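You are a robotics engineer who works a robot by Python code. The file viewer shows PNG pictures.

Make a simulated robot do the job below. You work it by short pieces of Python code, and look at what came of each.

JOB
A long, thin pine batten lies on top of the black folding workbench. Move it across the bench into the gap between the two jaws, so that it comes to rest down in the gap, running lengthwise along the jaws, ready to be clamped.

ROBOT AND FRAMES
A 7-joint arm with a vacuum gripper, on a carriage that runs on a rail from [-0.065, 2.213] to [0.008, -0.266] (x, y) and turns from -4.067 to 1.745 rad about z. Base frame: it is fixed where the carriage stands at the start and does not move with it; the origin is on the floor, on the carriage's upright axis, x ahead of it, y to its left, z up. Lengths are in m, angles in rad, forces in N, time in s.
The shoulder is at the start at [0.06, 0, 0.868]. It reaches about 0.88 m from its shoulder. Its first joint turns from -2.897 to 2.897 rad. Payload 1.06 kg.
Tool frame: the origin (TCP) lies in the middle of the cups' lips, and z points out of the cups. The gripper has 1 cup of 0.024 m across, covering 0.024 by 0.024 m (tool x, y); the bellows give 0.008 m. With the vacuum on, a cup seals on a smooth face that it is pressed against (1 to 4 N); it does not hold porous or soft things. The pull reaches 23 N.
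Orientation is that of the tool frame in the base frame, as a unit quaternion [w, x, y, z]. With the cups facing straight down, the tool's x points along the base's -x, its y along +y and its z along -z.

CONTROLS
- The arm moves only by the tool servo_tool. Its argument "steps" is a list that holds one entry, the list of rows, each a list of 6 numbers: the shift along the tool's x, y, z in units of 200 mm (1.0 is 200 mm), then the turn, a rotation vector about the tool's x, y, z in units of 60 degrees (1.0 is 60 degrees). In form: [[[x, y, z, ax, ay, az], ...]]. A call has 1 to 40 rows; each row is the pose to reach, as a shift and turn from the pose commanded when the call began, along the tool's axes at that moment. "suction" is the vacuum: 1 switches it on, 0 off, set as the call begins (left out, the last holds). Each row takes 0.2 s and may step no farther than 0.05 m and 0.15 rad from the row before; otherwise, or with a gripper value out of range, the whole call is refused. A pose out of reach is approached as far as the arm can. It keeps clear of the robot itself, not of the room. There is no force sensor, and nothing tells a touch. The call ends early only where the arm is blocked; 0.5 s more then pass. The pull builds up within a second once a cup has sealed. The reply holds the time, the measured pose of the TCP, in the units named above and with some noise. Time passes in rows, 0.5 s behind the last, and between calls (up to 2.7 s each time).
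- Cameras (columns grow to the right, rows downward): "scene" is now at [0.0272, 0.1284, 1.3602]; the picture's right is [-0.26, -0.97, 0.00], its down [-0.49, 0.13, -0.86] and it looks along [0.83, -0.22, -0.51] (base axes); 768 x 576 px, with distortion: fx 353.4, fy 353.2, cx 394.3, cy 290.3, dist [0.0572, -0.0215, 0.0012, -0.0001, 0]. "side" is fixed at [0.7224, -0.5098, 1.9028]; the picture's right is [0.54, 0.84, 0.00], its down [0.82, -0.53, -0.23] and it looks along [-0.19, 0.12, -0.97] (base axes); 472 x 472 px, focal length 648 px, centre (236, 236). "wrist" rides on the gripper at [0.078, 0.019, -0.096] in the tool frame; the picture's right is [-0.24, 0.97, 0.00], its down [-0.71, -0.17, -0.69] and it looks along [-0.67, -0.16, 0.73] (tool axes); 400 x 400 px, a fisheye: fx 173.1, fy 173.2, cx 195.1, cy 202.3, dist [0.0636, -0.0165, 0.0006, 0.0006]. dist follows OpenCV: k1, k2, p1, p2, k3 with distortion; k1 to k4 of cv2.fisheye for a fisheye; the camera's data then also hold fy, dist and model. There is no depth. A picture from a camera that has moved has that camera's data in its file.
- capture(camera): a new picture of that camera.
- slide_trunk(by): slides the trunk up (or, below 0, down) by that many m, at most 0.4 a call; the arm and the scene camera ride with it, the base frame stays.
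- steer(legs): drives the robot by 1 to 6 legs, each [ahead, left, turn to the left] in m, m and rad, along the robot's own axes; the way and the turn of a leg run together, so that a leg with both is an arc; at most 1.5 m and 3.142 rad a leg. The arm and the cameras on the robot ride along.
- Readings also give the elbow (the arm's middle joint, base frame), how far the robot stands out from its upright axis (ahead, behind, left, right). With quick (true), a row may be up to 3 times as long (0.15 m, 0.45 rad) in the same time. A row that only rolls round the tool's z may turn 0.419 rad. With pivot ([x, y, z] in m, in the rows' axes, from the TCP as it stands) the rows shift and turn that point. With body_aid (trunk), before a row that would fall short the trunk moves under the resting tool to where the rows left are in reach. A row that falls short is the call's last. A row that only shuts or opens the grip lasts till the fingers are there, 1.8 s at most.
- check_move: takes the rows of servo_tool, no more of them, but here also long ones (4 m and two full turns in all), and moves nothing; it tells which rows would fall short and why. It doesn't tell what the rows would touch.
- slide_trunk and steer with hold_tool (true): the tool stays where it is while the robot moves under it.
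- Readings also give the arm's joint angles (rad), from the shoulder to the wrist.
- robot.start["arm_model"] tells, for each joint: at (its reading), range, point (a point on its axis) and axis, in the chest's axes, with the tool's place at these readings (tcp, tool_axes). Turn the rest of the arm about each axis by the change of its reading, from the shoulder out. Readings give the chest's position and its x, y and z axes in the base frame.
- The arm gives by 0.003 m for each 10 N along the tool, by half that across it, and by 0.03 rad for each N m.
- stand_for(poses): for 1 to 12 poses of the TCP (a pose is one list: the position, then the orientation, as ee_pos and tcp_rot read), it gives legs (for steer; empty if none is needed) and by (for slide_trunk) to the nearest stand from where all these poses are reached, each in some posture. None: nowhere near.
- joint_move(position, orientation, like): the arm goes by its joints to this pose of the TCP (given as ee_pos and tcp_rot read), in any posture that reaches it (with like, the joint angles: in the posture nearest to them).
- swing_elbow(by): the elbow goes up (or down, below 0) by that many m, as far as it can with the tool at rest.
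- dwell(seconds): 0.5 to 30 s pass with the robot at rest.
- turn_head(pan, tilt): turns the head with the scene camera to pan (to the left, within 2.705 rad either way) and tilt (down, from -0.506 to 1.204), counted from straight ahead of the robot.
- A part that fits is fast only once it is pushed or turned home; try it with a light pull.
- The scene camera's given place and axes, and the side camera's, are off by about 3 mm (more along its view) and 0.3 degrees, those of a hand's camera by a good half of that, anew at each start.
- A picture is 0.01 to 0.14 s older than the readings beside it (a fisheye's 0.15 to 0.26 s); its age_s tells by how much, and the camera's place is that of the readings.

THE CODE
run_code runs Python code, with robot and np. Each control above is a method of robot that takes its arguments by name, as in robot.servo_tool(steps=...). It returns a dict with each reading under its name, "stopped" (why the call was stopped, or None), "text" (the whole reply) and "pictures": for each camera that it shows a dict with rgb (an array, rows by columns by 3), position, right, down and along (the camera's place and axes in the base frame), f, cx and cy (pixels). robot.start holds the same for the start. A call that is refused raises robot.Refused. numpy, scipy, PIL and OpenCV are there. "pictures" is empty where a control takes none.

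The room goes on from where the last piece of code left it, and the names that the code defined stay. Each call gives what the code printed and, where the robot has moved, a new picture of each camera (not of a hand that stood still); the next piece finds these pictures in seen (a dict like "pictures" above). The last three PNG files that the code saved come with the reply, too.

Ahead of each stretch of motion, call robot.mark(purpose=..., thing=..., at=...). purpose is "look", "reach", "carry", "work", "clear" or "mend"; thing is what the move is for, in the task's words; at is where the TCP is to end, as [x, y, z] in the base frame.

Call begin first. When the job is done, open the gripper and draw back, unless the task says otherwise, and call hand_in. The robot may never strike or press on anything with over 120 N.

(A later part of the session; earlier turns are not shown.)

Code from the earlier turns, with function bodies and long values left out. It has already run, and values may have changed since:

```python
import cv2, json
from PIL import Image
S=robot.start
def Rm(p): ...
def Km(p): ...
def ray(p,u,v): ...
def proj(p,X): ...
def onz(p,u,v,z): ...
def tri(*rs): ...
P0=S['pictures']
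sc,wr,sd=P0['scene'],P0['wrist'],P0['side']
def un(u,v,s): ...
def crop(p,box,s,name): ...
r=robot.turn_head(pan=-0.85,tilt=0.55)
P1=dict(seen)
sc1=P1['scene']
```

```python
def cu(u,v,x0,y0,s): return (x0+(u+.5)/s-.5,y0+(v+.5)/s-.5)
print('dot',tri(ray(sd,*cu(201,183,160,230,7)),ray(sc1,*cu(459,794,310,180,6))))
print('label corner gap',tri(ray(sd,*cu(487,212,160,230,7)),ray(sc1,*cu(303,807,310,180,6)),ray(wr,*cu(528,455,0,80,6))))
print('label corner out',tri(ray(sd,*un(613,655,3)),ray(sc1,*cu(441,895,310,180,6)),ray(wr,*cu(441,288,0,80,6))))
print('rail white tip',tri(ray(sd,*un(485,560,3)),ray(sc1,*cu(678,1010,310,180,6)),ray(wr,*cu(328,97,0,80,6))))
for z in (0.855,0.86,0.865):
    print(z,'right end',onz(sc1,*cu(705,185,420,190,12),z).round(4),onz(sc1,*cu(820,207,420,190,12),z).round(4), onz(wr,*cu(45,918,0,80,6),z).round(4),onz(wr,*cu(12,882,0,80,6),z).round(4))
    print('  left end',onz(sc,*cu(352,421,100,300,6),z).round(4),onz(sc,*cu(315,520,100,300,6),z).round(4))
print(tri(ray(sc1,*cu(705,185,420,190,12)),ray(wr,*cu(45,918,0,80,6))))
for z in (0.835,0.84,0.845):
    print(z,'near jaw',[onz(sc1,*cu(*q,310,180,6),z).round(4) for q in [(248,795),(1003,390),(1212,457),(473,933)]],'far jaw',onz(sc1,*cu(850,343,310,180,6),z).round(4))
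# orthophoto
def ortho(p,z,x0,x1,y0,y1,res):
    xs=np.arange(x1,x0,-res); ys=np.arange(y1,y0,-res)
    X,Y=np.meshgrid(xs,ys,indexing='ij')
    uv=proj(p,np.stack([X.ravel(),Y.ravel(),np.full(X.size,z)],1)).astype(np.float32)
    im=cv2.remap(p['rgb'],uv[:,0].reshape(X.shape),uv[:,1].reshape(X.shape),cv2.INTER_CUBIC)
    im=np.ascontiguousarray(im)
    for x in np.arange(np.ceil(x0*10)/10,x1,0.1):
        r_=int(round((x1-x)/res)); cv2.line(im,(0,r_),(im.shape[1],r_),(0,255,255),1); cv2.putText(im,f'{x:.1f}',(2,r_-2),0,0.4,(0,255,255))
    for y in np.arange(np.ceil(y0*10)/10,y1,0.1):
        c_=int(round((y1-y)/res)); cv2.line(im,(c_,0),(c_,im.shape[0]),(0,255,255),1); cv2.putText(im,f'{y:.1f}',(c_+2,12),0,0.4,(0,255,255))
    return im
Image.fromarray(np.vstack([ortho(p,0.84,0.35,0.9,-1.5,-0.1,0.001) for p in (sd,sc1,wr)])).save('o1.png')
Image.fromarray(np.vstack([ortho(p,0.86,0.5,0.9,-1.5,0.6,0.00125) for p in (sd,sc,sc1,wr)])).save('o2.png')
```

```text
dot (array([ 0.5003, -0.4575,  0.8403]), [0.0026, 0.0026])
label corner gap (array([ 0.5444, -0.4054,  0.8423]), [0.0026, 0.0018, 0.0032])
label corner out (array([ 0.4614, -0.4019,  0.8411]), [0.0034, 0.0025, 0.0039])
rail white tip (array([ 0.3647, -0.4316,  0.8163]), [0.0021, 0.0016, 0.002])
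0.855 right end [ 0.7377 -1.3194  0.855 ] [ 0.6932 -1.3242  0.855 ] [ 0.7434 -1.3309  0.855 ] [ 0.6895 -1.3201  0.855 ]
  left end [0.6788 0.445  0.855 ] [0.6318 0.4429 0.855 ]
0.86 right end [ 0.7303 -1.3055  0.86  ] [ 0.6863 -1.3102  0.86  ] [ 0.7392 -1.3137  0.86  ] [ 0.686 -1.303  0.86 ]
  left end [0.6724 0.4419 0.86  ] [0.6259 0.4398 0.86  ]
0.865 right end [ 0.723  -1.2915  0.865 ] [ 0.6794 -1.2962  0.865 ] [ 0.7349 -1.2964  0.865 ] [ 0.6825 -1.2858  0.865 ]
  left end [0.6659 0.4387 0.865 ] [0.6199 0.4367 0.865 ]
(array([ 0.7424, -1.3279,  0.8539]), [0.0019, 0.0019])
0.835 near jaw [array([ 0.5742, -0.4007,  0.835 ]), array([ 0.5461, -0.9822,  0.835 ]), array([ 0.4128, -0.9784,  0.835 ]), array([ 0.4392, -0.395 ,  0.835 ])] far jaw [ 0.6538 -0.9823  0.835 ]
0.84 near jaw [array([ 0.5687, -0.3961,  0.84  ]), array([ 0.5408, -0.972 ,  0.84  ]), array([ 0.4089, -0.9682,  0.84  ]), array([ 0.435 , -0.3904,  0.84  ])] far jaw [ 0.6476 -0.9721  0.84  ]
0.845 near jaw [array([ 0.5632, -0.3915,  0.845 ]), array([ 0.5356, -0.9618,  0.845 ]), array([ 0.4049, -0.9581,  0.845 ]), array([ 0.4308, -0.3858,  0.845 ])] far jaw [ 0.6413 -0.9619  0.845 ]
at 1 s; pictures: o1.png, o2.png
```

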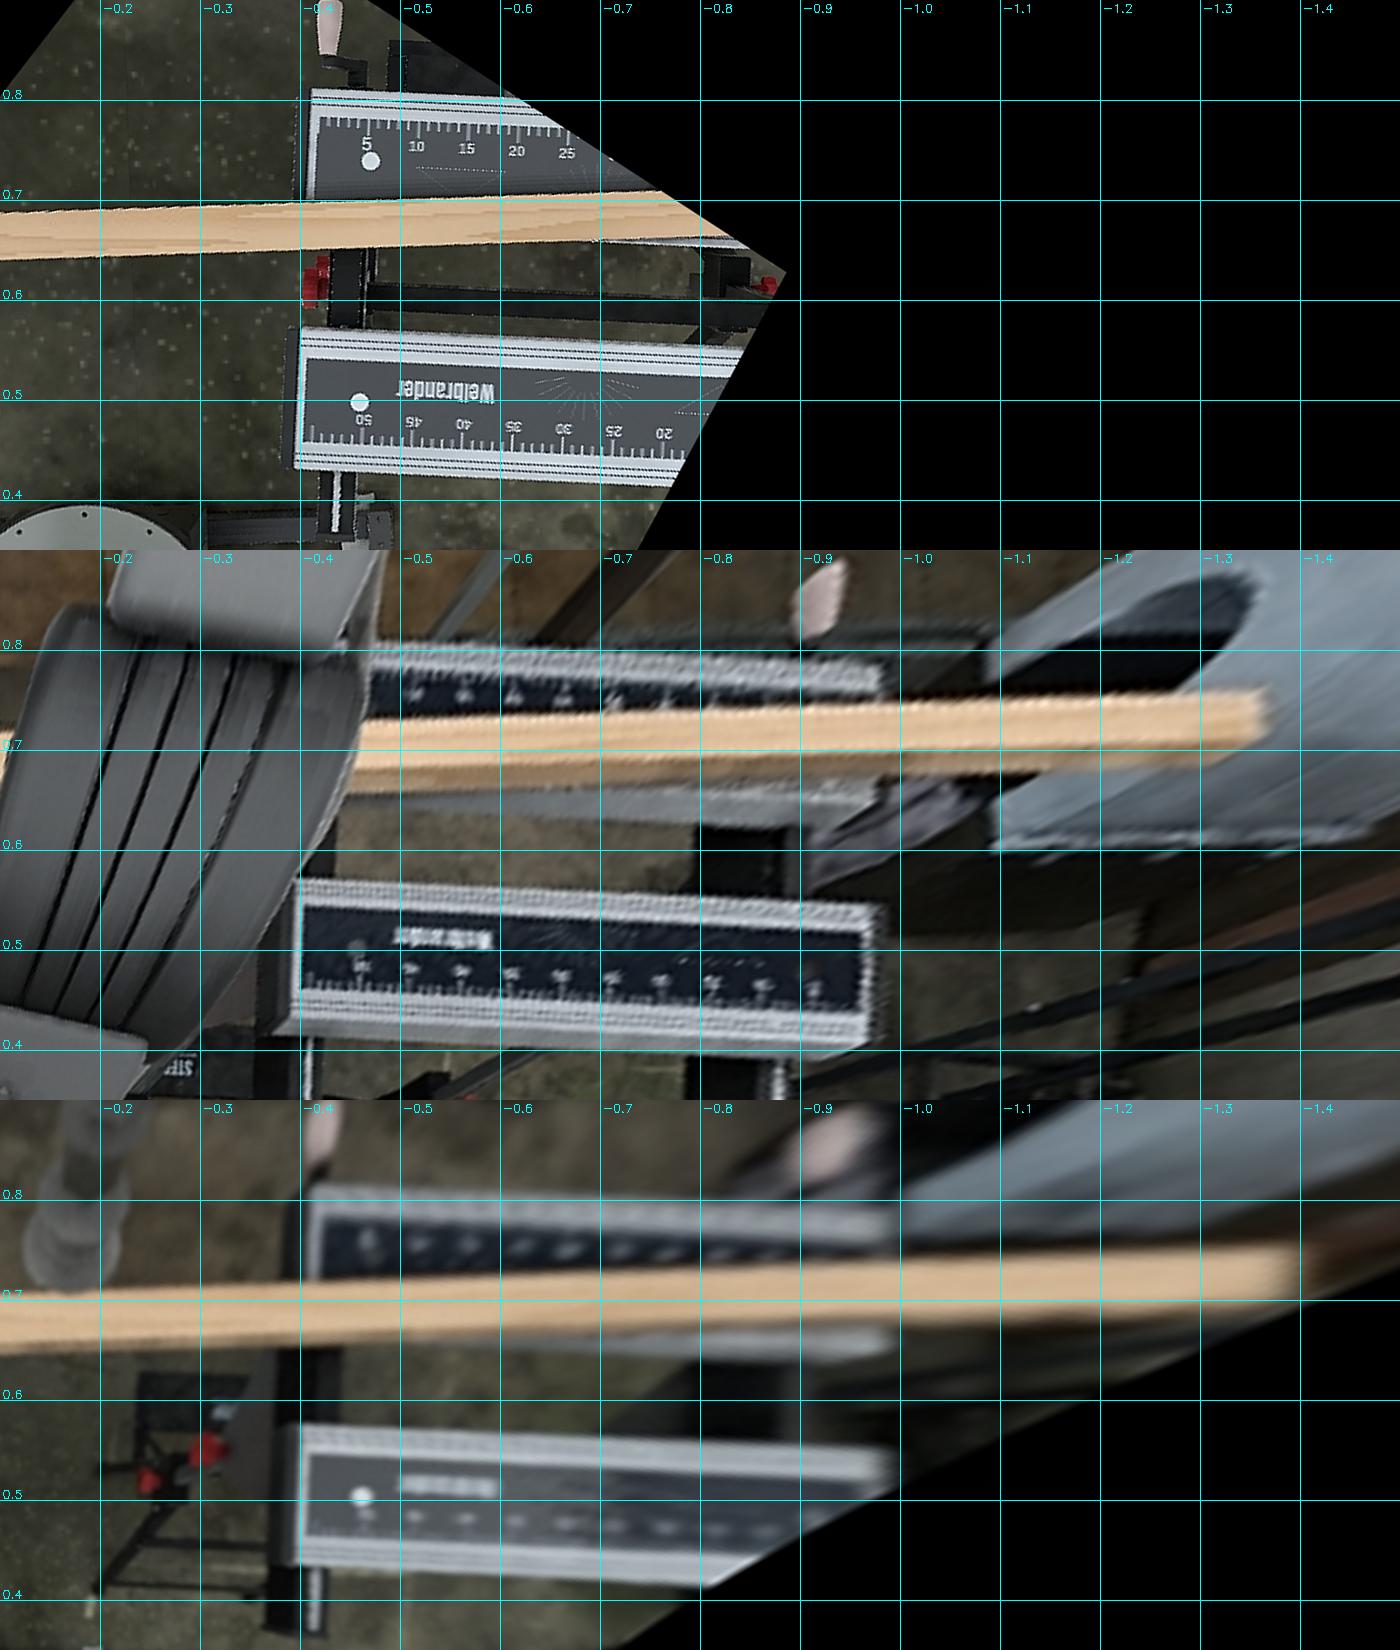

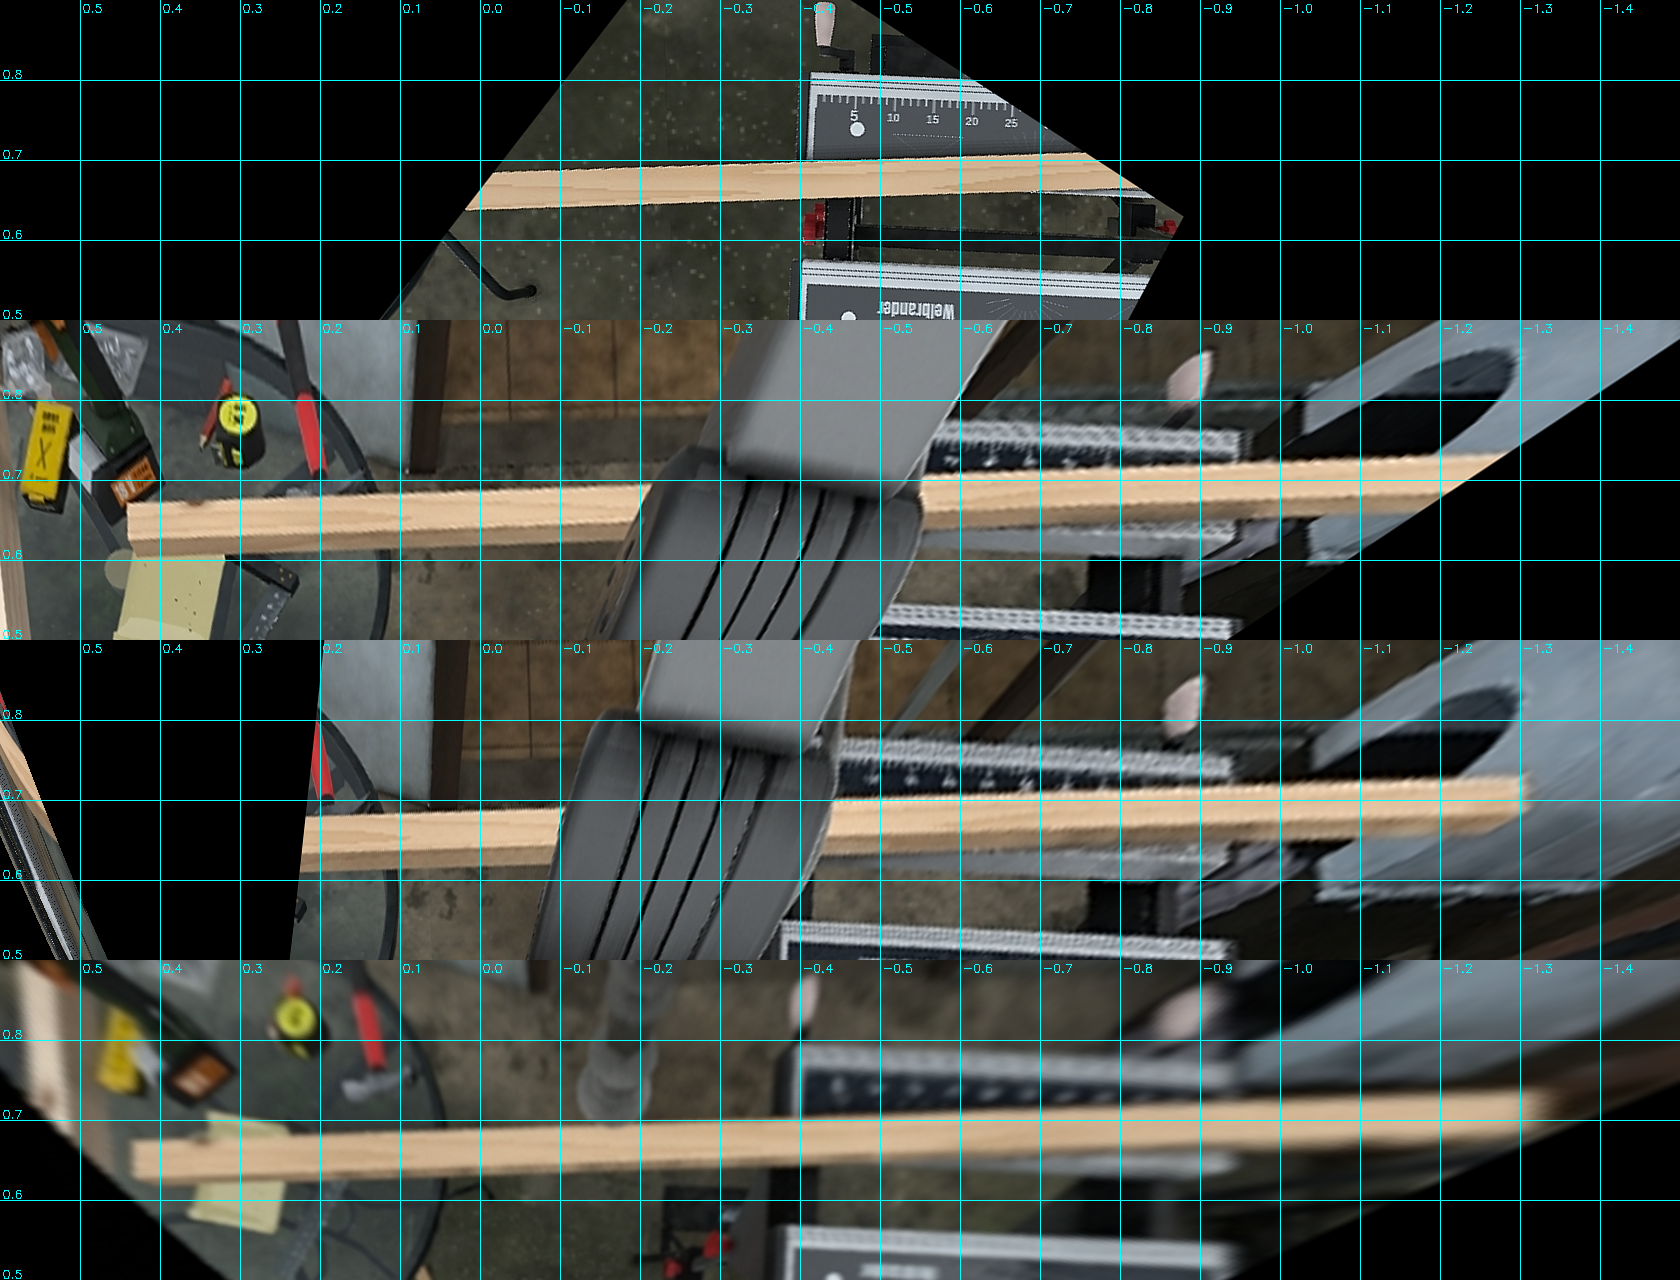

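```python
from scipy.spatial.transform import Rotation as Rot
print('tape',tri(ray(sc,*un(478,656,2)),ray(wr,*un(966,588,3))))
print('paper corner',tri(ray(sc,*un(228,892,2)),ray(wr,*un(1122,358,3))),tri(ray(sc,*un(386,881,2)),ray(wr,*un(1050,337,3))))
print('drill chuck',tri(ray(sc,*un(215,620,2)),ray(wr,*un(1185,585,3))))
print('bench feet',onz(sc1,420,542,0).round(3),onz(sc1,494,445,0).round(3))
print('grill feet',onz(sc1,516,268,0).round(3),onz(sc1,612,307,0).round(3),'pet house',onz(sc1,470,255,0).round(3))
print('grill shelf at z .75',onz(sc1,508,160,0.75).round(3),onz(sc1,725,200,0.75).round(3))
def Rdown(yaw): return Rot.from_euler('z',yaw)*Rot.from_quat([0,1,0,0])
def quat(R): q=R.as_quat(); return [float(q[3]),float(q[0]),float(q[1]),float(q[2])]
poses=[[0.677,-0.435,0.855]+quat(Rdown(0)),[0.677,-0.435,0.90]+quat(Rdown(0)),[0.612,-0.60,0.89]+quat(Rdown(-0.08)),[0.612,-0.60,0.83]+quat(Rdown(-0.08)),[0.612,-0.60,0.95]+quat(Rdown(-0.08))]
r=robot.stand_for(poses=poses); print(r['text'])
poses2=poses[:2]+[[0.608,-0.68,0.89]+quat(Rdown(-0.08)),[0.608,-0.68,0.83]+quat(Rdown(-0.08))]
r=robot.stand_for(poses=poses2); print(r['text'])
```

```text
tape (array([0.9763, 0.3508, 0.7272]), [0.0015, 0.0015])
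paper corner (array([0.6381, 0.5533, 0.7126]), [0.0015, 0.0015]) (array([0.61  , 0.4053, 0.7135]), [0.001, 0.001])
drill chuck (array([0.8436, 0.5686, 0.9172]), [0.0009, 0.0009])
bench feet [ 0.326 -0.418  0.   ] [ 0.311 -0.911 -0.   ]
grill feet [ 0.945 -2.487  0.   ] [ 0.222 -2.379  0.   ] pet house [ 1.35  -2.453  0.   ]
grill shelf at z .75 [ 1.285 -2.753  0.75 ] [-0.063 -2.518  0.75 ]
legs: [[0.0077, -0.2634, 0.0]]
by: 0.2
legs: None
by: None
at 1 s; pictures: scene, wrist, side
```

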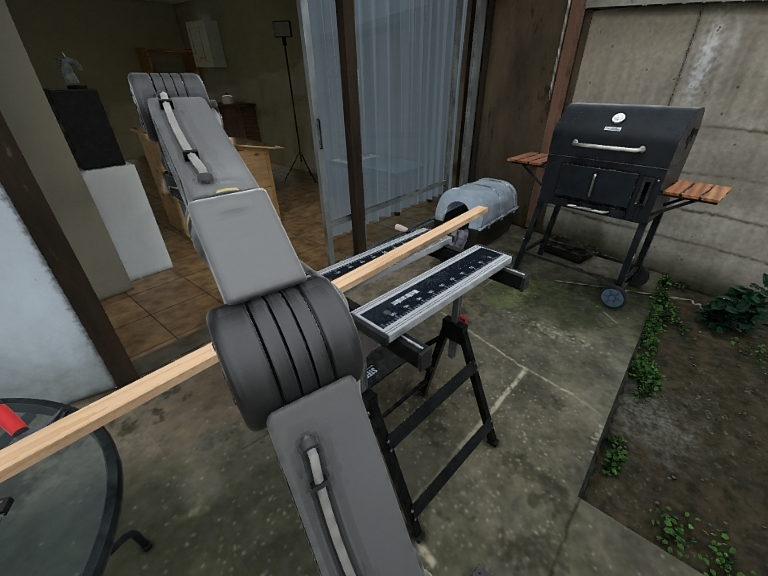

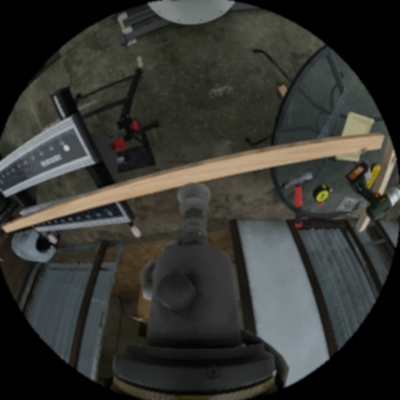

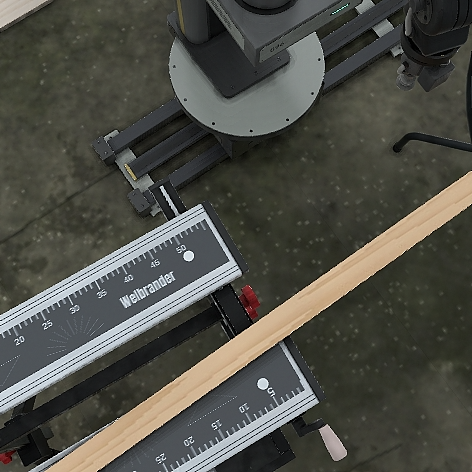

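```python
robot.mark(purpose="reach",thing="pine batten",at=[0.524,-0.371,1.318])
r=robot.steer(legs=[[0.0077,-0.2634,0.0]]); print(r['stopped'],r['ee_pos'],r['chest position'],r['robot x, y, heading'])
P2=r['pictures']; print(P2.keys())
r=robot.slide_trunk(by=0.2); print(r['text'])
```

```text
None [0.5241, -0.3693, 1.1171] [0.0082, -0.2613, 0.8671] [0.0071, -0.2581, -0.001]
dict_keys([])
time_s: 6.5
ee_pos: [0.5247, -0.3697, 1.3163]
tcp_rot: [0.0, 0.0, 1.0, 0.0]
joint angles: [0.14, 0.372, -0.159, 0.855, 0.061, 1.92, -0.267]
elbow: [0.2193, -0.2881, 1.3624]
trunk travel left (down, up): [-0.475, 0.115]
robot x, y, heading: [0.0101, -0.2626, -0.006]
stands out: [0.562, 0.223, 2.688, 0.219]
chest position: [0.0084, -0.2612, 1.0666]
chest axes: [[1.0, 0.0, 0.0001], [0.0, 1.0, 0.0], [-0.0001, 0.0, 1.0]]
head pan, tilt: [-0.85, 0.552]
at 6 s; pictures: scene, wrist, side
```

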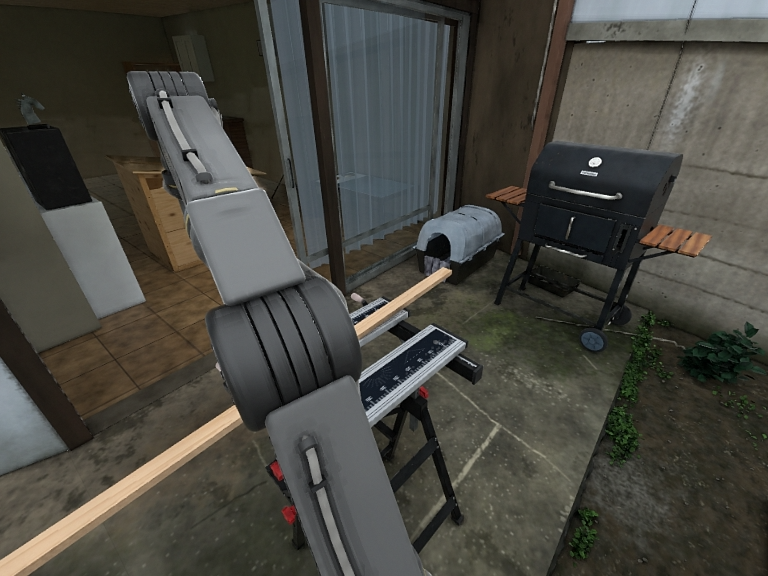

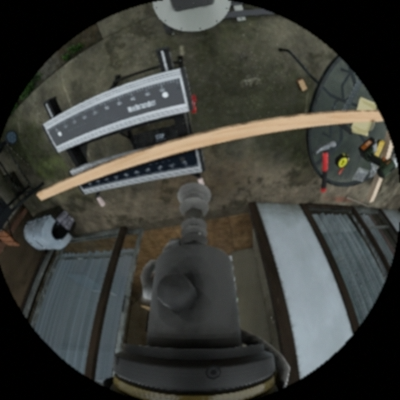

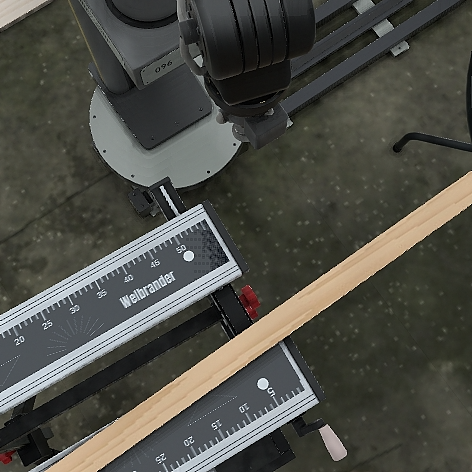

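```python
P3=dict(seen); sc3,wr3,sd3=P3['scene'],P3['wrist'],P3['side']
for p in (sc3,wr3): print({k:v for k,v in p.items() if k!='rgb'})
crop(sc3,(345,250,495,400),8,'c1.png')
crop(wr3,(20,40,220,220),7,'c2.png')
crop(wr3,(320,80,400,160),12,'c3.png')
```

```text
{'position': array([ 0.0071, -0.1772,  1.5558]), 'right': array([-7.510e-01, -6.603e-01, -1.000e-04]), 'down': array([-0.3458,  0.3934, -0.8519]), 'along': array([ 0.5625, -0.6397, -0.5238]), 'f': 353.4, 'cx': 394.3, 'cy': 290.3, 'fy': 353.2, 'dist': array([ 0.0572, -0.0215,  0.0012, -0.0001,  0.    ]), 'model': 'radial', 'age_s': 0.092}
{'position': array([ 0.4456, -0.3502,  1.4138]), 'right': array([0.2357, 0.9718, 0.001 ]), 'down': array([ 0.7079, -0.1724,  0.6849]), 'along': array([ 0.6658, -0.1607, -0.7285]), 'f': 173.1, 'cx': 195.1, 'cy': 202.3, 'fy': 173.2, 'dist': array([ 0.0636, -0.0165,  0.0006,  0.0006]), 'model': 'fisheye', 'age_s': 0.225}
at 6 s; pictures: c1.png, c2.png, c3.png
```

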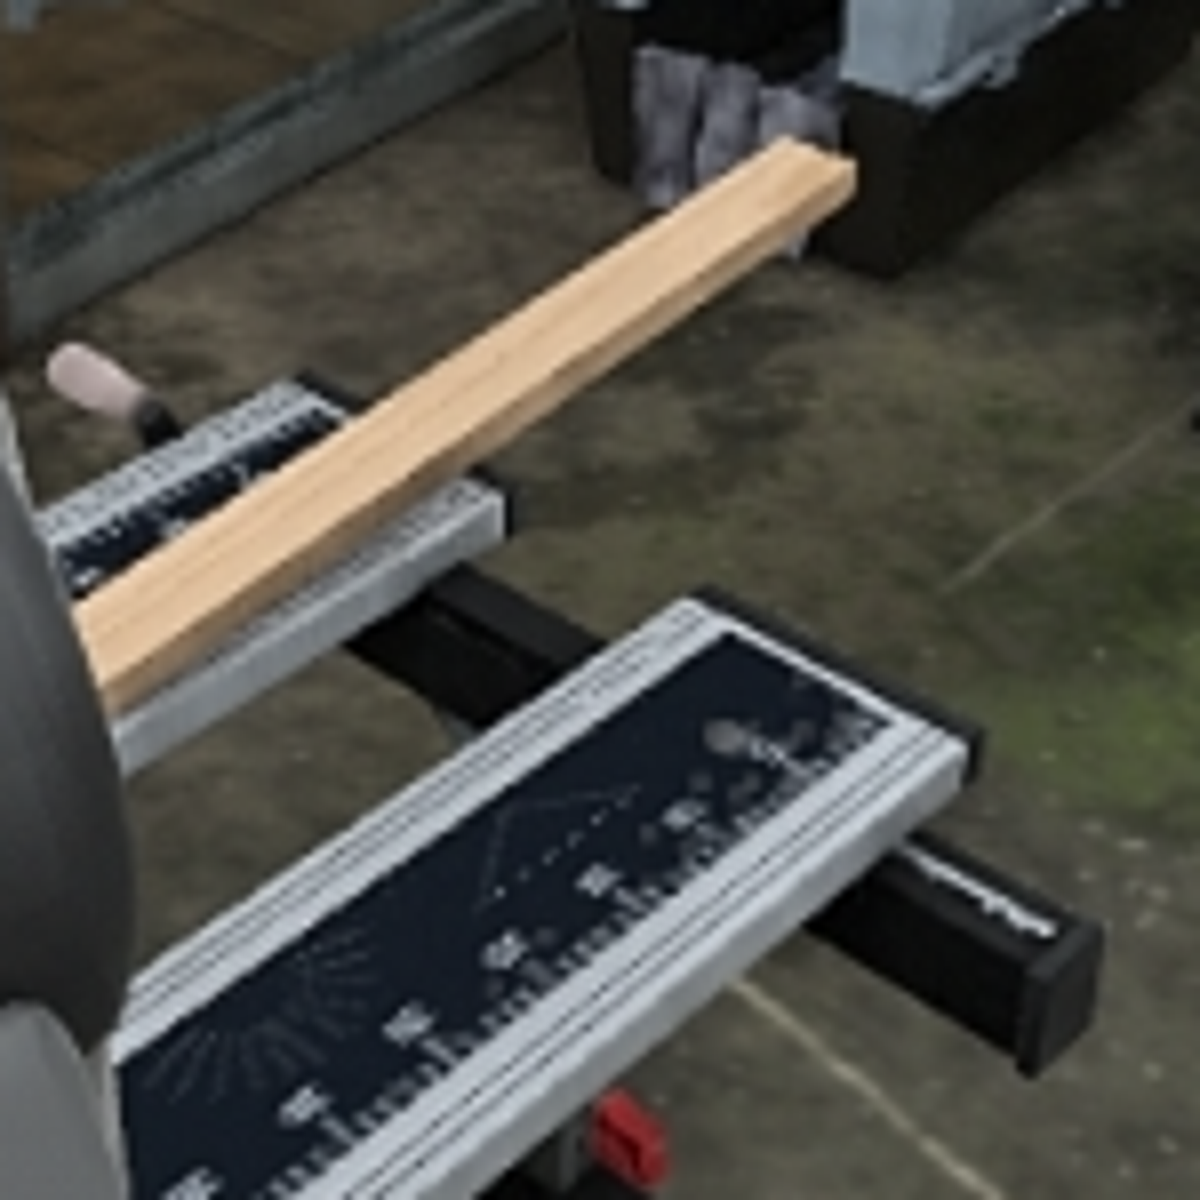

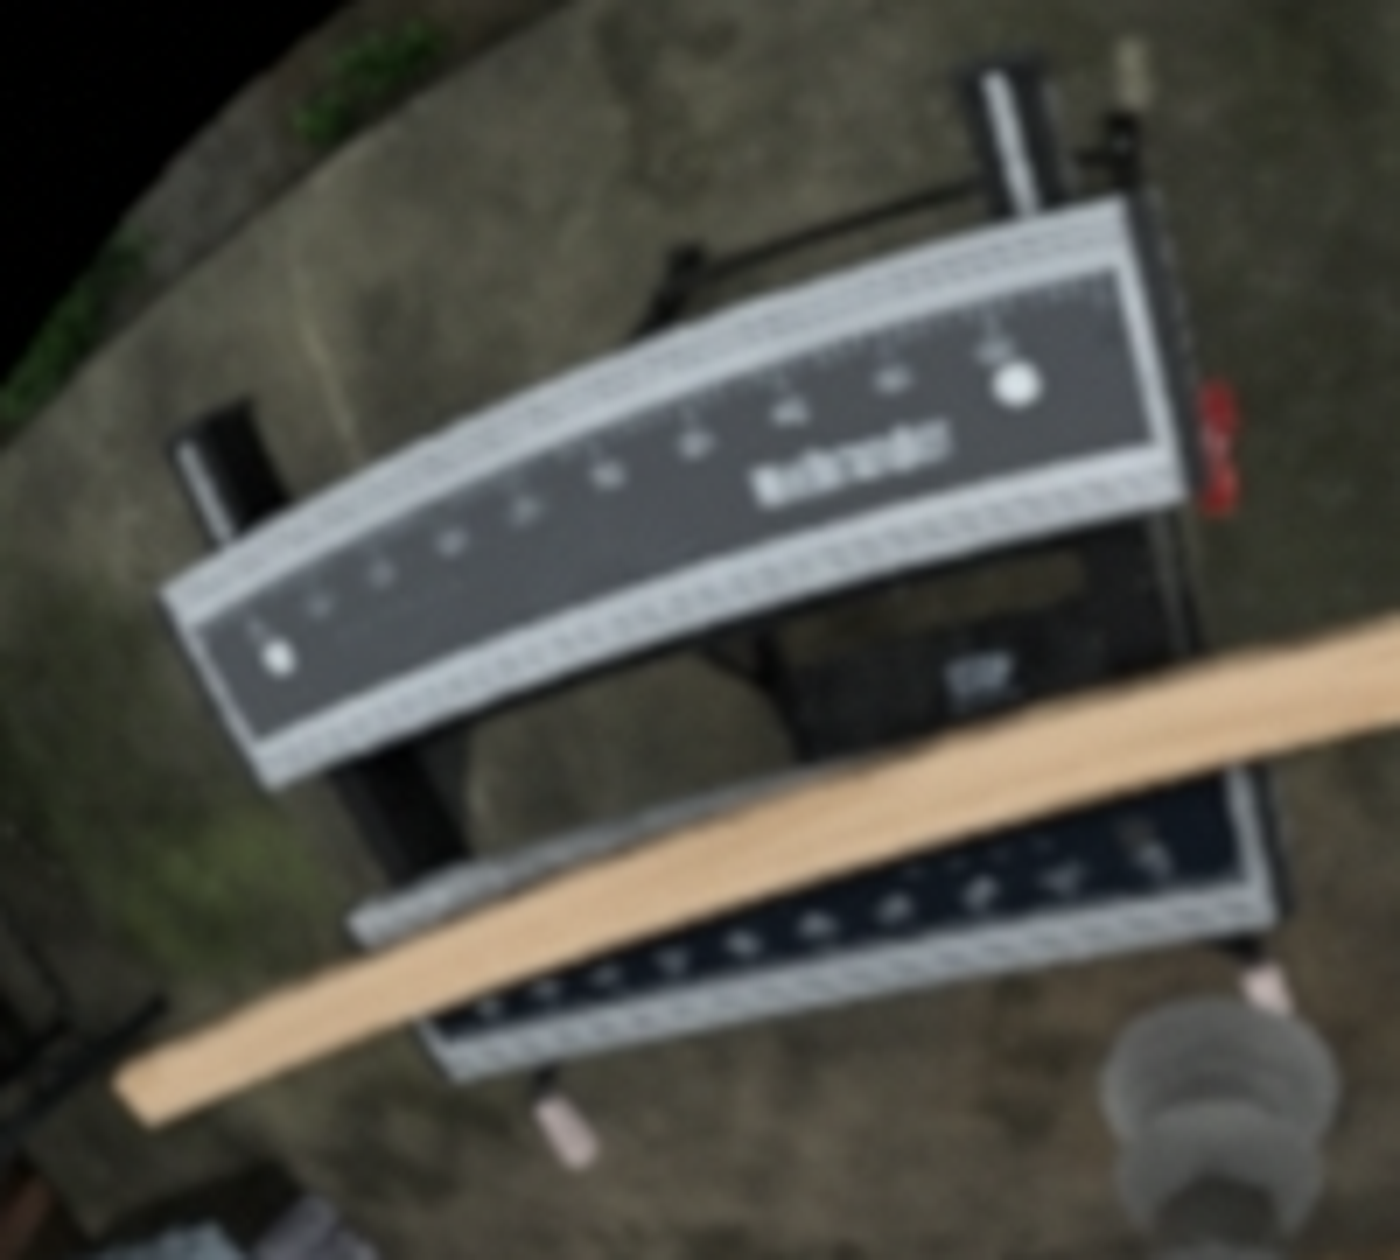

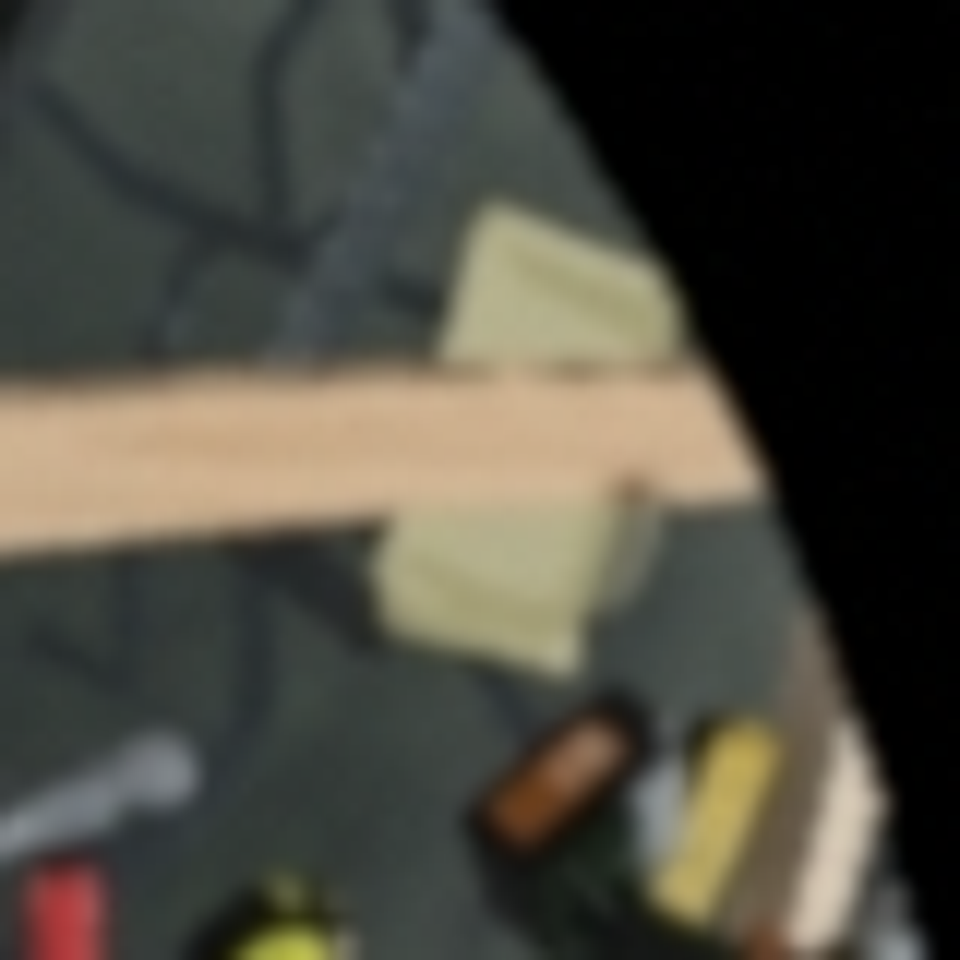

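```python
from scipy.optimize import least_squares
V={'sd':(sd,'side'),'sc':(sc,'scene'),'sc1':(sc1,'scene'),'sc3':(sc3,'scene'),'wr':(wr,'wrist'),'wr3':(wr3,'wrist')}
A=lambda u,v:cu(u,v,160,230,7);B=lambda u,v:cu(u,v,310,180,6);C=lambda u,v:cu(u,v,0,80,6);D=lambda u,v:cu(u,v,20,40,7);E=lambda u,v:cu(u,v,345,250,8);F=lambda u,v:cu(u,v,420,190,12);G=lambda u,v:cu(u,v,100,300,6)
obs={
'dotL':dict(sd=A(201,183),sc1=B(459,794),wr=C(399,410),wr3=D(1015,384)),
'dotR':dict(sc1=B(1042,457),sc3=E(725,737),wr3=D(278,657)),
'lgL':dict(sd=A(487,212),sc1=B(303,807),wr=C(528,455),wr3=D(1156,441)),
'loL':dict(sd=un(613,655,3),sc1=B(441,895),wr=C(441,288),wr3=D(1116,265)),
'lgR':dict(sc1=B(1027,406),sc3=E(727,631),wr3=D(261,741)),
'loR':dict(sc1=B(1157,446),sc3=E(895,722),wr3=D(195,628)),
'floL':dict(sd=A(1015,1115),wr=C(745,820),wr3=D(1243,877)),
'fdotL':dict(sd=A(721,1077),wr3=D(1135,833)),
'ngL':dict(sd=A(577,312),wr=C(572,497),wr3=D(1184,497),sc1=B(248,797)),
'ngR':dict(sc1=B(1003,390),sc3=E(688,596),wr3=D(272,792)),
'fgR':dict(sc1=B(850,343),sc3=E(503,495),wr3=D(350,922)),
'foR':dict(sc1=B(678,288),sc3=E(285,380),wr3=D(457,1082)),
'foL':dict(sd=A(1115,1203),wr=C(788,850),wr3=D(1277,922)),
'tipL':dict(sd=un(485,560,3),sc1=B(678,1010),wr=C(328,97),wr3=D(992,72)),
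'tipR':dict(sc1=B(1288,567),sc3=E(1053,930),wr3=D(184,445)),
'bRf':dict(sc1=F(705,185),sc3=E(785,135),wr=C(45,918),wr3=D(153,1130)),
'bRn':dict(sc1=F(820,207),sc3=E(857,163),wr=C(12,882),wr3=D(112,1083)),
'bLf':dict(sc=G(352,421),wr=un(1145,443,3)),
'bLn':dict(sc=G(315,520),wr=un(1152,405,3)),
'knot':dict(sc=G(635,377),wr=un(1092,449,3),wr3=cu(632,487,320,80,12)),
'tape':dict(sc=G(842,165),wr=un(966,588,3)),
}
names=list(obs); kinds=['side','scene','wrist']
def corr(p,d):
    q=dict(p); R=Rm(p); U,_,Vt=np.linalg.svd(R); R=U@Vt
    q['position']=np.array(p['position'])+R@d[:3]; R2=R@Rot.from_rotvec(d[3:]).as_matrix()
    q['right'],q['down'],q['along']=R2.T; return q
X0=np.array([tri(*[ray(V[k][0],*uv) for k,uv in obs[n].items()])[0] for n in names])
sig={'side':[.003,.003,.005]+[.005]*3,'scene':[.003,.003,.005]+[.005]*3,'wrist':[.0017,.0017,.003]+[.003]*3}
def res(x):
    d={k:x[6*i:6*i+6] for i,k in enumerate(kinds)}; X=x[18:].reshape(-1,3)
    cams={k:corr(p,d[t]) for k,(p,t) in V.items()}
    r=[d[k]/np.array(sig[k]) for k in kinds]
    for n,Xi in zip(names,X):
        for k,uv in obs[n].items(): r.append((proj(cams[k],Xi)[0]-uv)/0.45)
    Z=dict(zip(names,X))
    zj=np.array([Z[n][2] for n in ('dotL','dotR','lgL','loL','lgR','loR','floL','fdotL')]); r.append((zj-zj.mean())/0.0007)
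    zb=np.array([Z[n][2] for n in ('bRf','bRn','bLf','bLn','knot')]); r.append((zb-zb.mean())/0.0007)
    return np.concatenate(r)
sol=least_squares(res,np.r_[np.zeros(18),X0.ravel()],loss='soft_l1',x_scale=0.003)
dcam={k:sol.x[6*i:6*i+6] for i,k in enumerate(kinds)}; Z=dict(zip(names,sol.x[18:].reshape(-1,3)))
for k in kinds: print(k,dcam[k].round(4))
for n in names: print(n,Z[n].round(4))
print('rms',np.sqrt(np.mean(sol.fun**2)))
bL=(Z['bLf']+Z['bLn'])/2; bR=(Z['bRf']+Z['bRn'])/2
print('mid',(bL+bR)/2,'len',np.linalg.norm(bL-bR),'yaw',np.arctan2(-(bL-bR)[0],(bL-bR)[1]))
j=(Z['lgL']+Z['loL']-Z['lgR']-Z['loR']); print('jaw yaw',np.arctan2(-j[0],j[1]))
cov=np.linalg.inv(sol.jac.T@sol.jac); w=np.zeros(len(sol.x))
for n in ('bLf','bLn','bRf','bRn'): w[18+3*names.index(n)+1]=.25
print('sd mid y',np.sqrt(w@cov@w))
cs={k:corr(p,dcam[t]) for k,(p,t) in V.items()}
Image.fromarray(np.vstack([ortho(cs[k],(bL[2]+bR[2])/2,0.55,0.8,-1.4,0.5,0.001) for k in cs])).save('o2.png')
```

```text
side [ 0.0004  0.0007  0.0028 -0.001   0.0015  0.005 ]
scene [ 0.0004 -0.0007  0.0017  0.0005  0.0001  0.0035]
wrist [ 0.0007 -0.0002 -0.0021 -0.0016 -0.0006  0.0052]
dotL [ 0.5014 -0.4581  0.8416]
dotR [ 0.4776 -0.9053  0.8416]
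lgL [ 0.5445 -0.4054  0.8418]
loL [ 0.4615 -0.4011  0.8416]
lgR [ 0.5161 -0.9582  0.8417]
loR [ 0.4346 -0.956   0.8416]
floL [ 0.7842 -0.4201  0.8417]
fdotL [ 0.7409 -0.4706  0.8416]
ngL [ 0.5747 -0.4006  0.8359]
ngR [ 0.5467 -0.9766  0.8362]
fgR [ 0.6493 -0.9782  0.8386]
foR [ 0.7907 -0.9885  0.835 ]
foL [ 0.8133 -0.4112  0.8409]
tipL [ 0.365  -0.4304  0.8166]
tipR [ 0.339  -0.9189  0.8167]
bRf [ 0.7313 -1.3098  0.8593]
bRn [ 0.6823 -1.3071  0.8595]
bLf [0.6762 0.4422 0.8598]
bLn [0.6312 0.4404 0.8593]
knot [0.6761 0.3573 0.8592]
tape [0.97   0.3446 0.7376]
rms 0.6183123761559368
mid [ 0.68024106 -0.43357814  0.85945959] len 1.7505244212948925 yaw 0.030333536505154357
jaw yaw -0.04992979945588623
sd mid y 0.003254466589007112
at 6 s; pictures: o2.png
```

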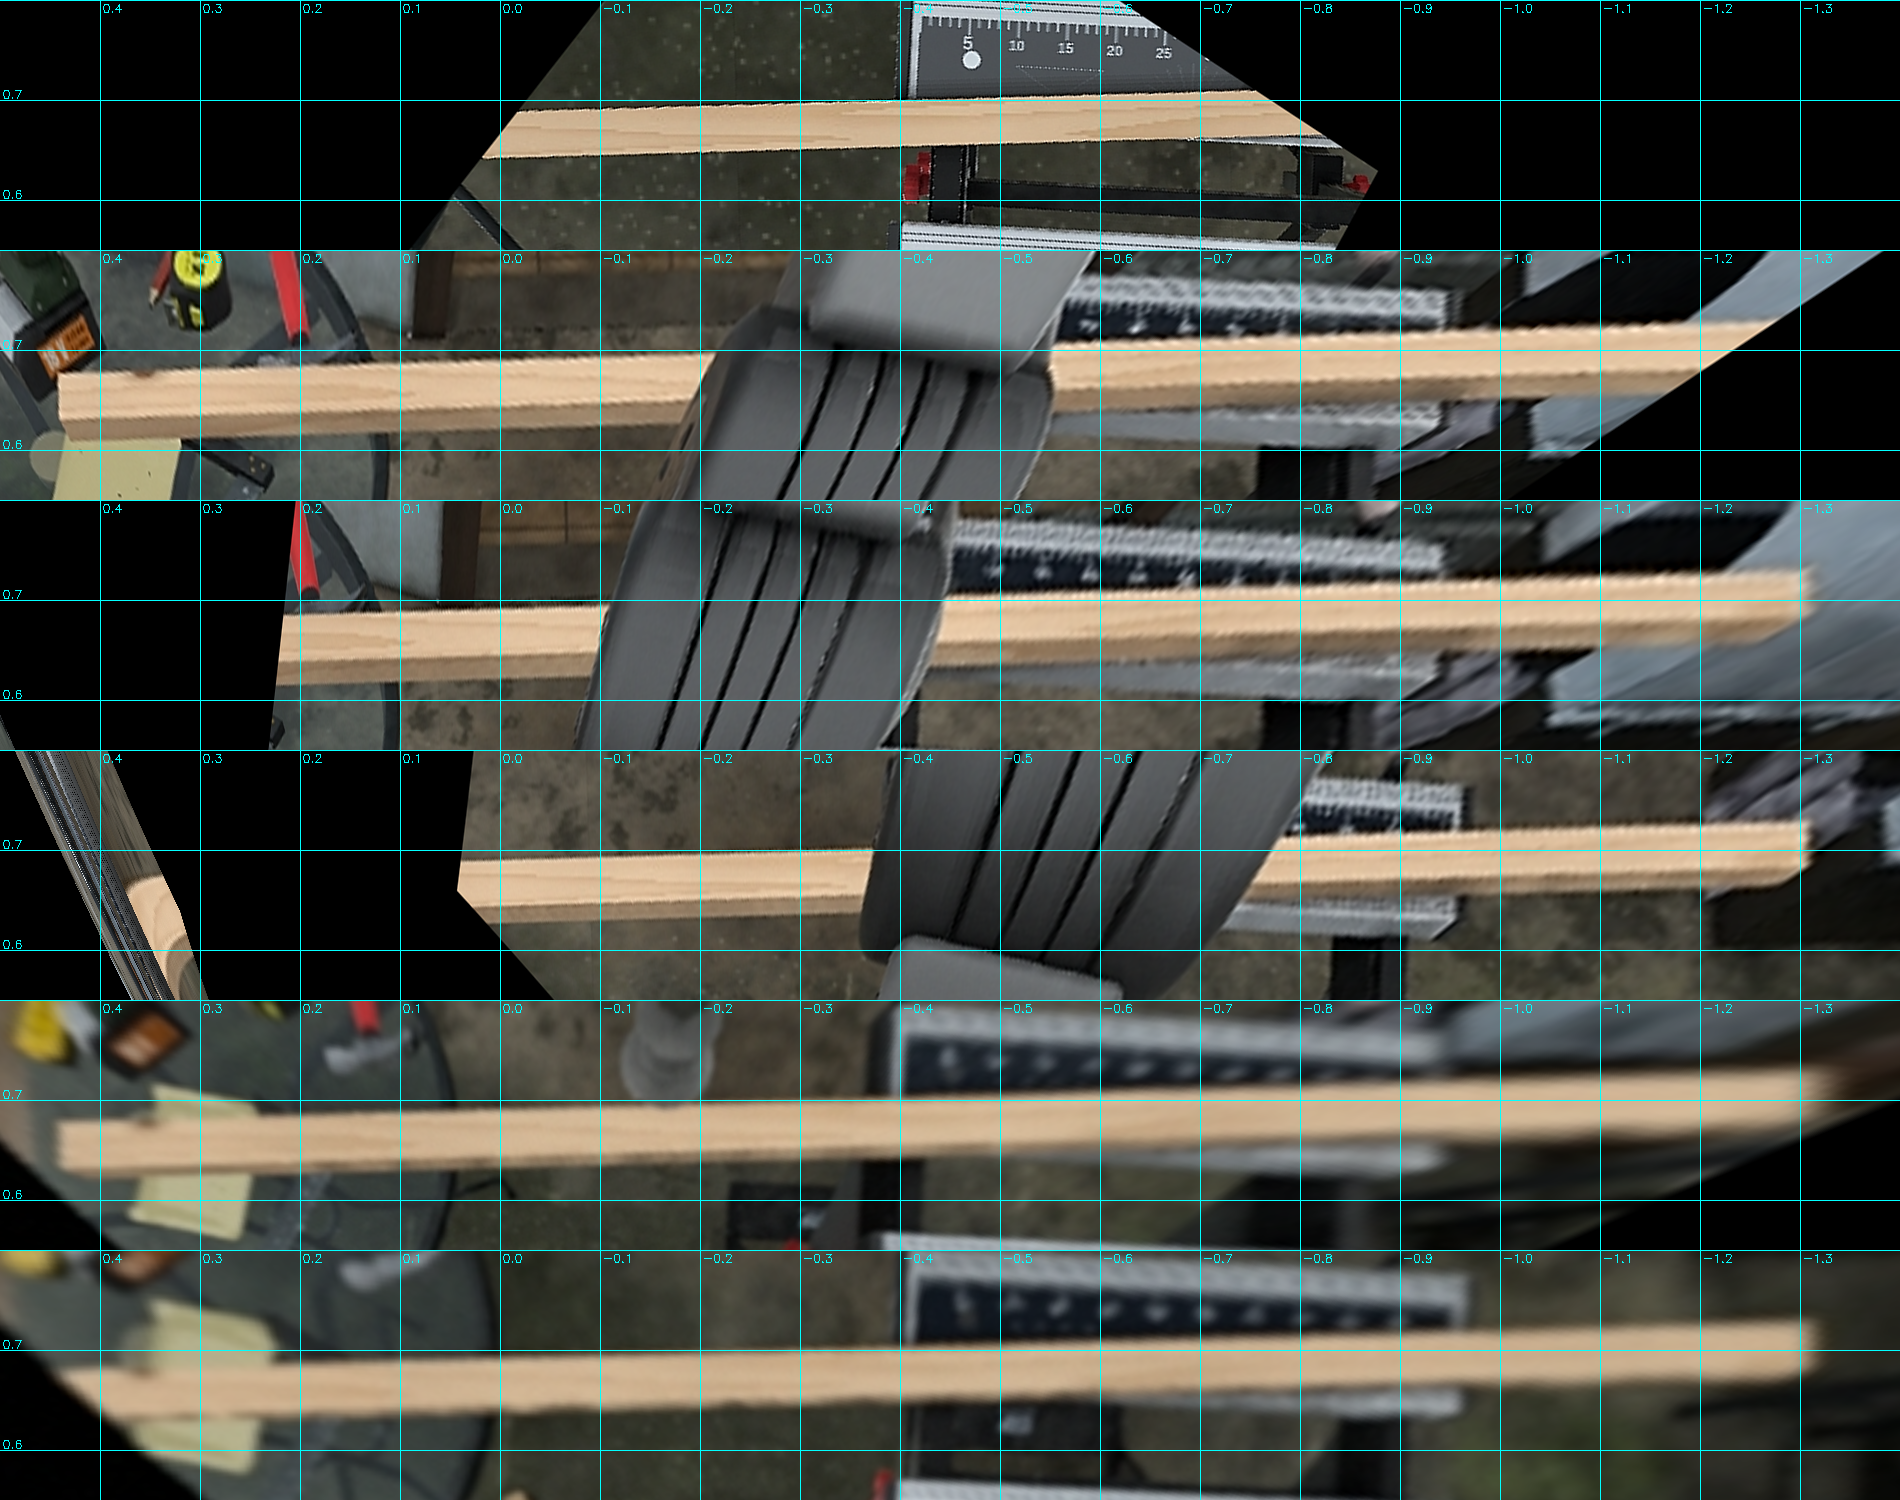

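```python
def Rq(q): return Rot.from_quat([q[1],q[2],q[3],q[0]])
def rows_for(p0,R0,poses):
    out=[]
    for p,R in poses:
        out.append([float(v) for v in np.r_[R0.inv().apply(np.array(p)-p0)/0.2,(R0.inv()*R).as_rotvec()/np.radians(60)]])
    return out
def mj(t): t=np.clip(t,0,1); return 10*t**3-15*t**4+6*t**5
def ss(t): t=np.clip(t,0,1); return 3*t*t-2*t**3
cur_p=np.array(r['ee_pos']); cur_R=Rq(r['tcp_rot'])
pre=np.array([0.679,-0.4325,0.89])
N=15; path=[]
for i in range(1,N+1):
    t=i/N; p=cur_p.copy(); p[:2]+= (pre-cur_p)[:2]*ss(t/0.9); p[2]+=(pre-cur_p)[2]*ss(t); path.append((p,Rdown(0)))
print(max(np.linalg.norm(path[i+1][0]-path[i][0]) for i in range(N-1)))
rows=rows_for(cur_p,cur_R,path)
allp=path+[([0.679,-0.4325,0.855],Rdown(0)),([0.679,-0.4325,0.89],Rdown(0)),([0.65,-0.51,0.89],Rdown(-0.04)),([0.616,-0.60,0.89],Rdown(-0.08)),([0.616,-0.60,0.83],Rdown(-0.08))]
ck=robot.check_move(steps=[rows_for(cur_p,cur_R,allp)]); print(ck['text'])
```

```text
0.0463132092987174
every row is in reach
at 6 s; pictures: scene, wrist, side
```

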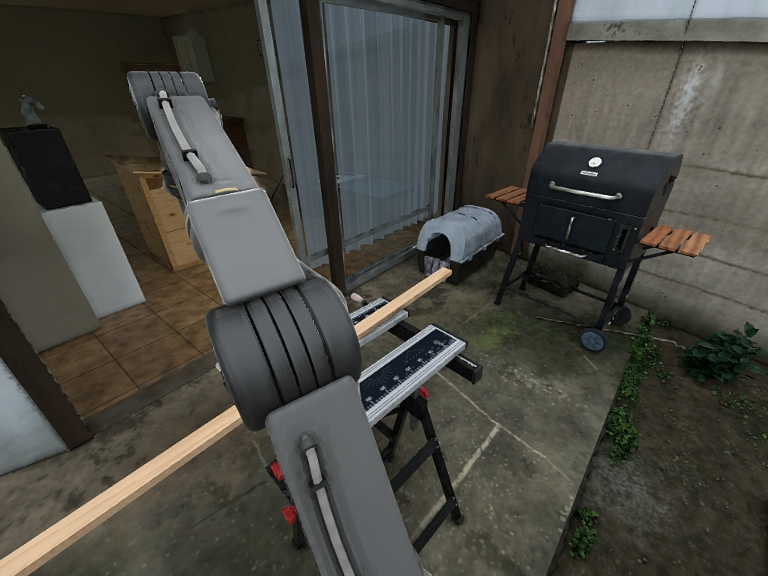

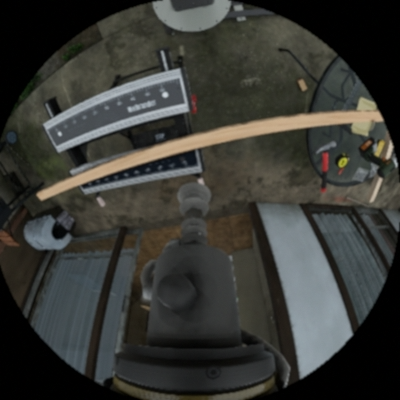

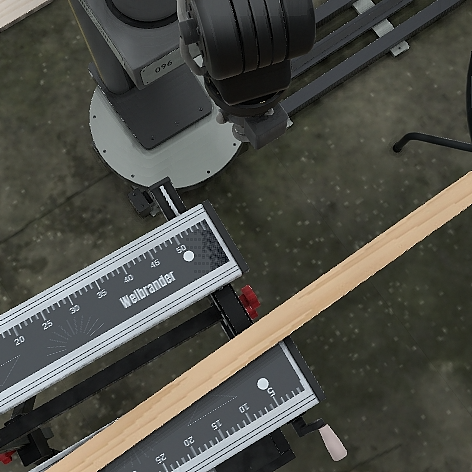

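```python
robot.mark(purpose="reach",thing="pine batten",at=[0.679,-0.4325,0.856])
r=robot.servo_tool(steps=[rows],suction=0); print(r['text'])
cmd_p,cmd_R=path[-1]
```

```text
time_s: 10.1
ee_pos: [0.6781, -0.4314, 0.8899]
tcp_rot: [0.0, 0.0, 1.0, 0.0]
joint angles: [0.216, 1.031, -0.115, 0.986, 0.11, 1.129, -0.323]
elbow: [0.3661, -0.3304, 1.2035]
joints allow a turn about the tool's z of: [3.665, -2.967]
trunk travel left (down, up): [-0.475, 0.115]
robot x, y, heading: [0.0101, -0.2626, -0.006]
stands out: [0.719, 0.223, 2.688, 0.219]
chest position: [0.0085, -0.2612, 1.0667]
chest axes: [[1.0, 0.0, 0.0], [0.0, 1.0, 0.0], [0.0, 0.0, 1.0]]
head pan, tilt: [-0.85, 0.552]
at 10 s; pictures: scene, wrist, side
```

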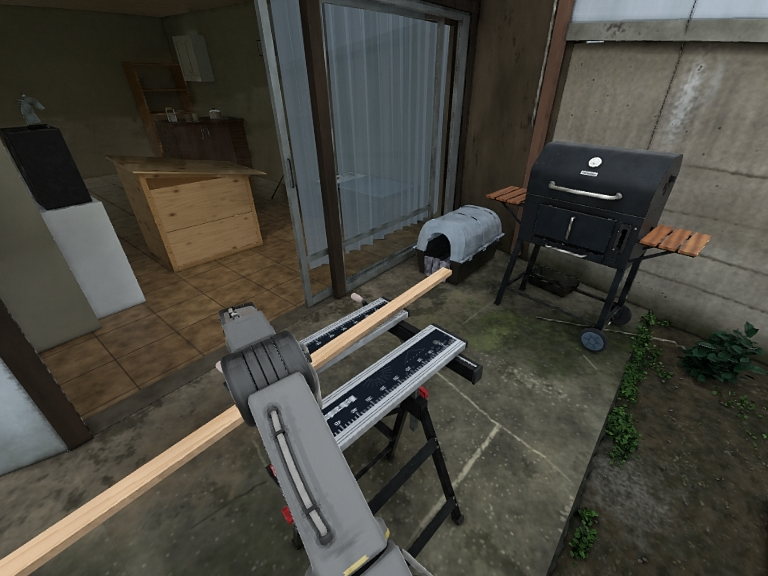

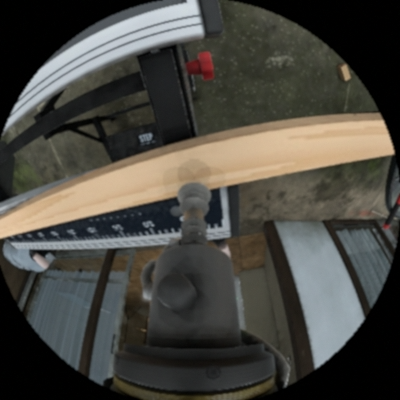

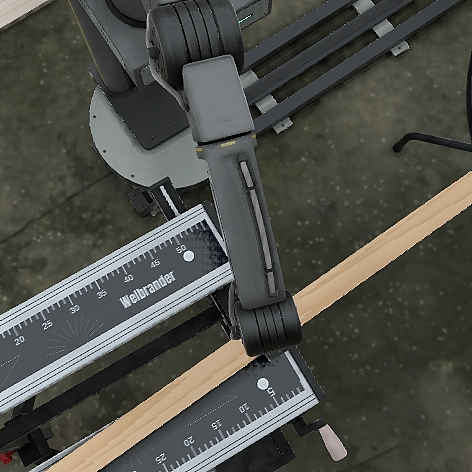

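```python
P4=dict(seen); wr4=corr(P4['wrist'],dcam['wrist'])
print({k:v for k,v in P4['wrist'].items() if k!='rgb'})
o=ortho(wr4,0.8597,0.60,0.78,-0.62,-0.25,0.0003)
x,y=0.679,-0.4335
cv2.circle(o,(int((-0.25-y)/0.0003),int((0.78-x)/0.0003)),40,(255,0,0),1)
o2=ortho(wr4,0.841,0.55,0.83,-0.62,-0.25,0.0003)
Image.fromarray(np.vstack([o,o2])).save('o1.png')
crop(wr4,(100,80,300,280),6,'c1.png')
```

```text
{'position': array([ 0.5999, -0.413 ,  0.9873]), 'right': array([ 2.354e-01,  9.719e-01, -2.000e-04]), 'down': array([ 0.7079, -0.1713,  0.6852]), 'along': array([ 0.6658, -0.1614, -0.7284]), 'f': 173.1, 'cx': 195.1, 'cy': 202.3, 'fy': 173.2, 'dist': array([ 0.0636, -0.0165,  0.0006,  0.0006]), 'model': 'fisheye', 'age_s': 0.224}
at 10 s; pictures: o1.png, c1.png
```

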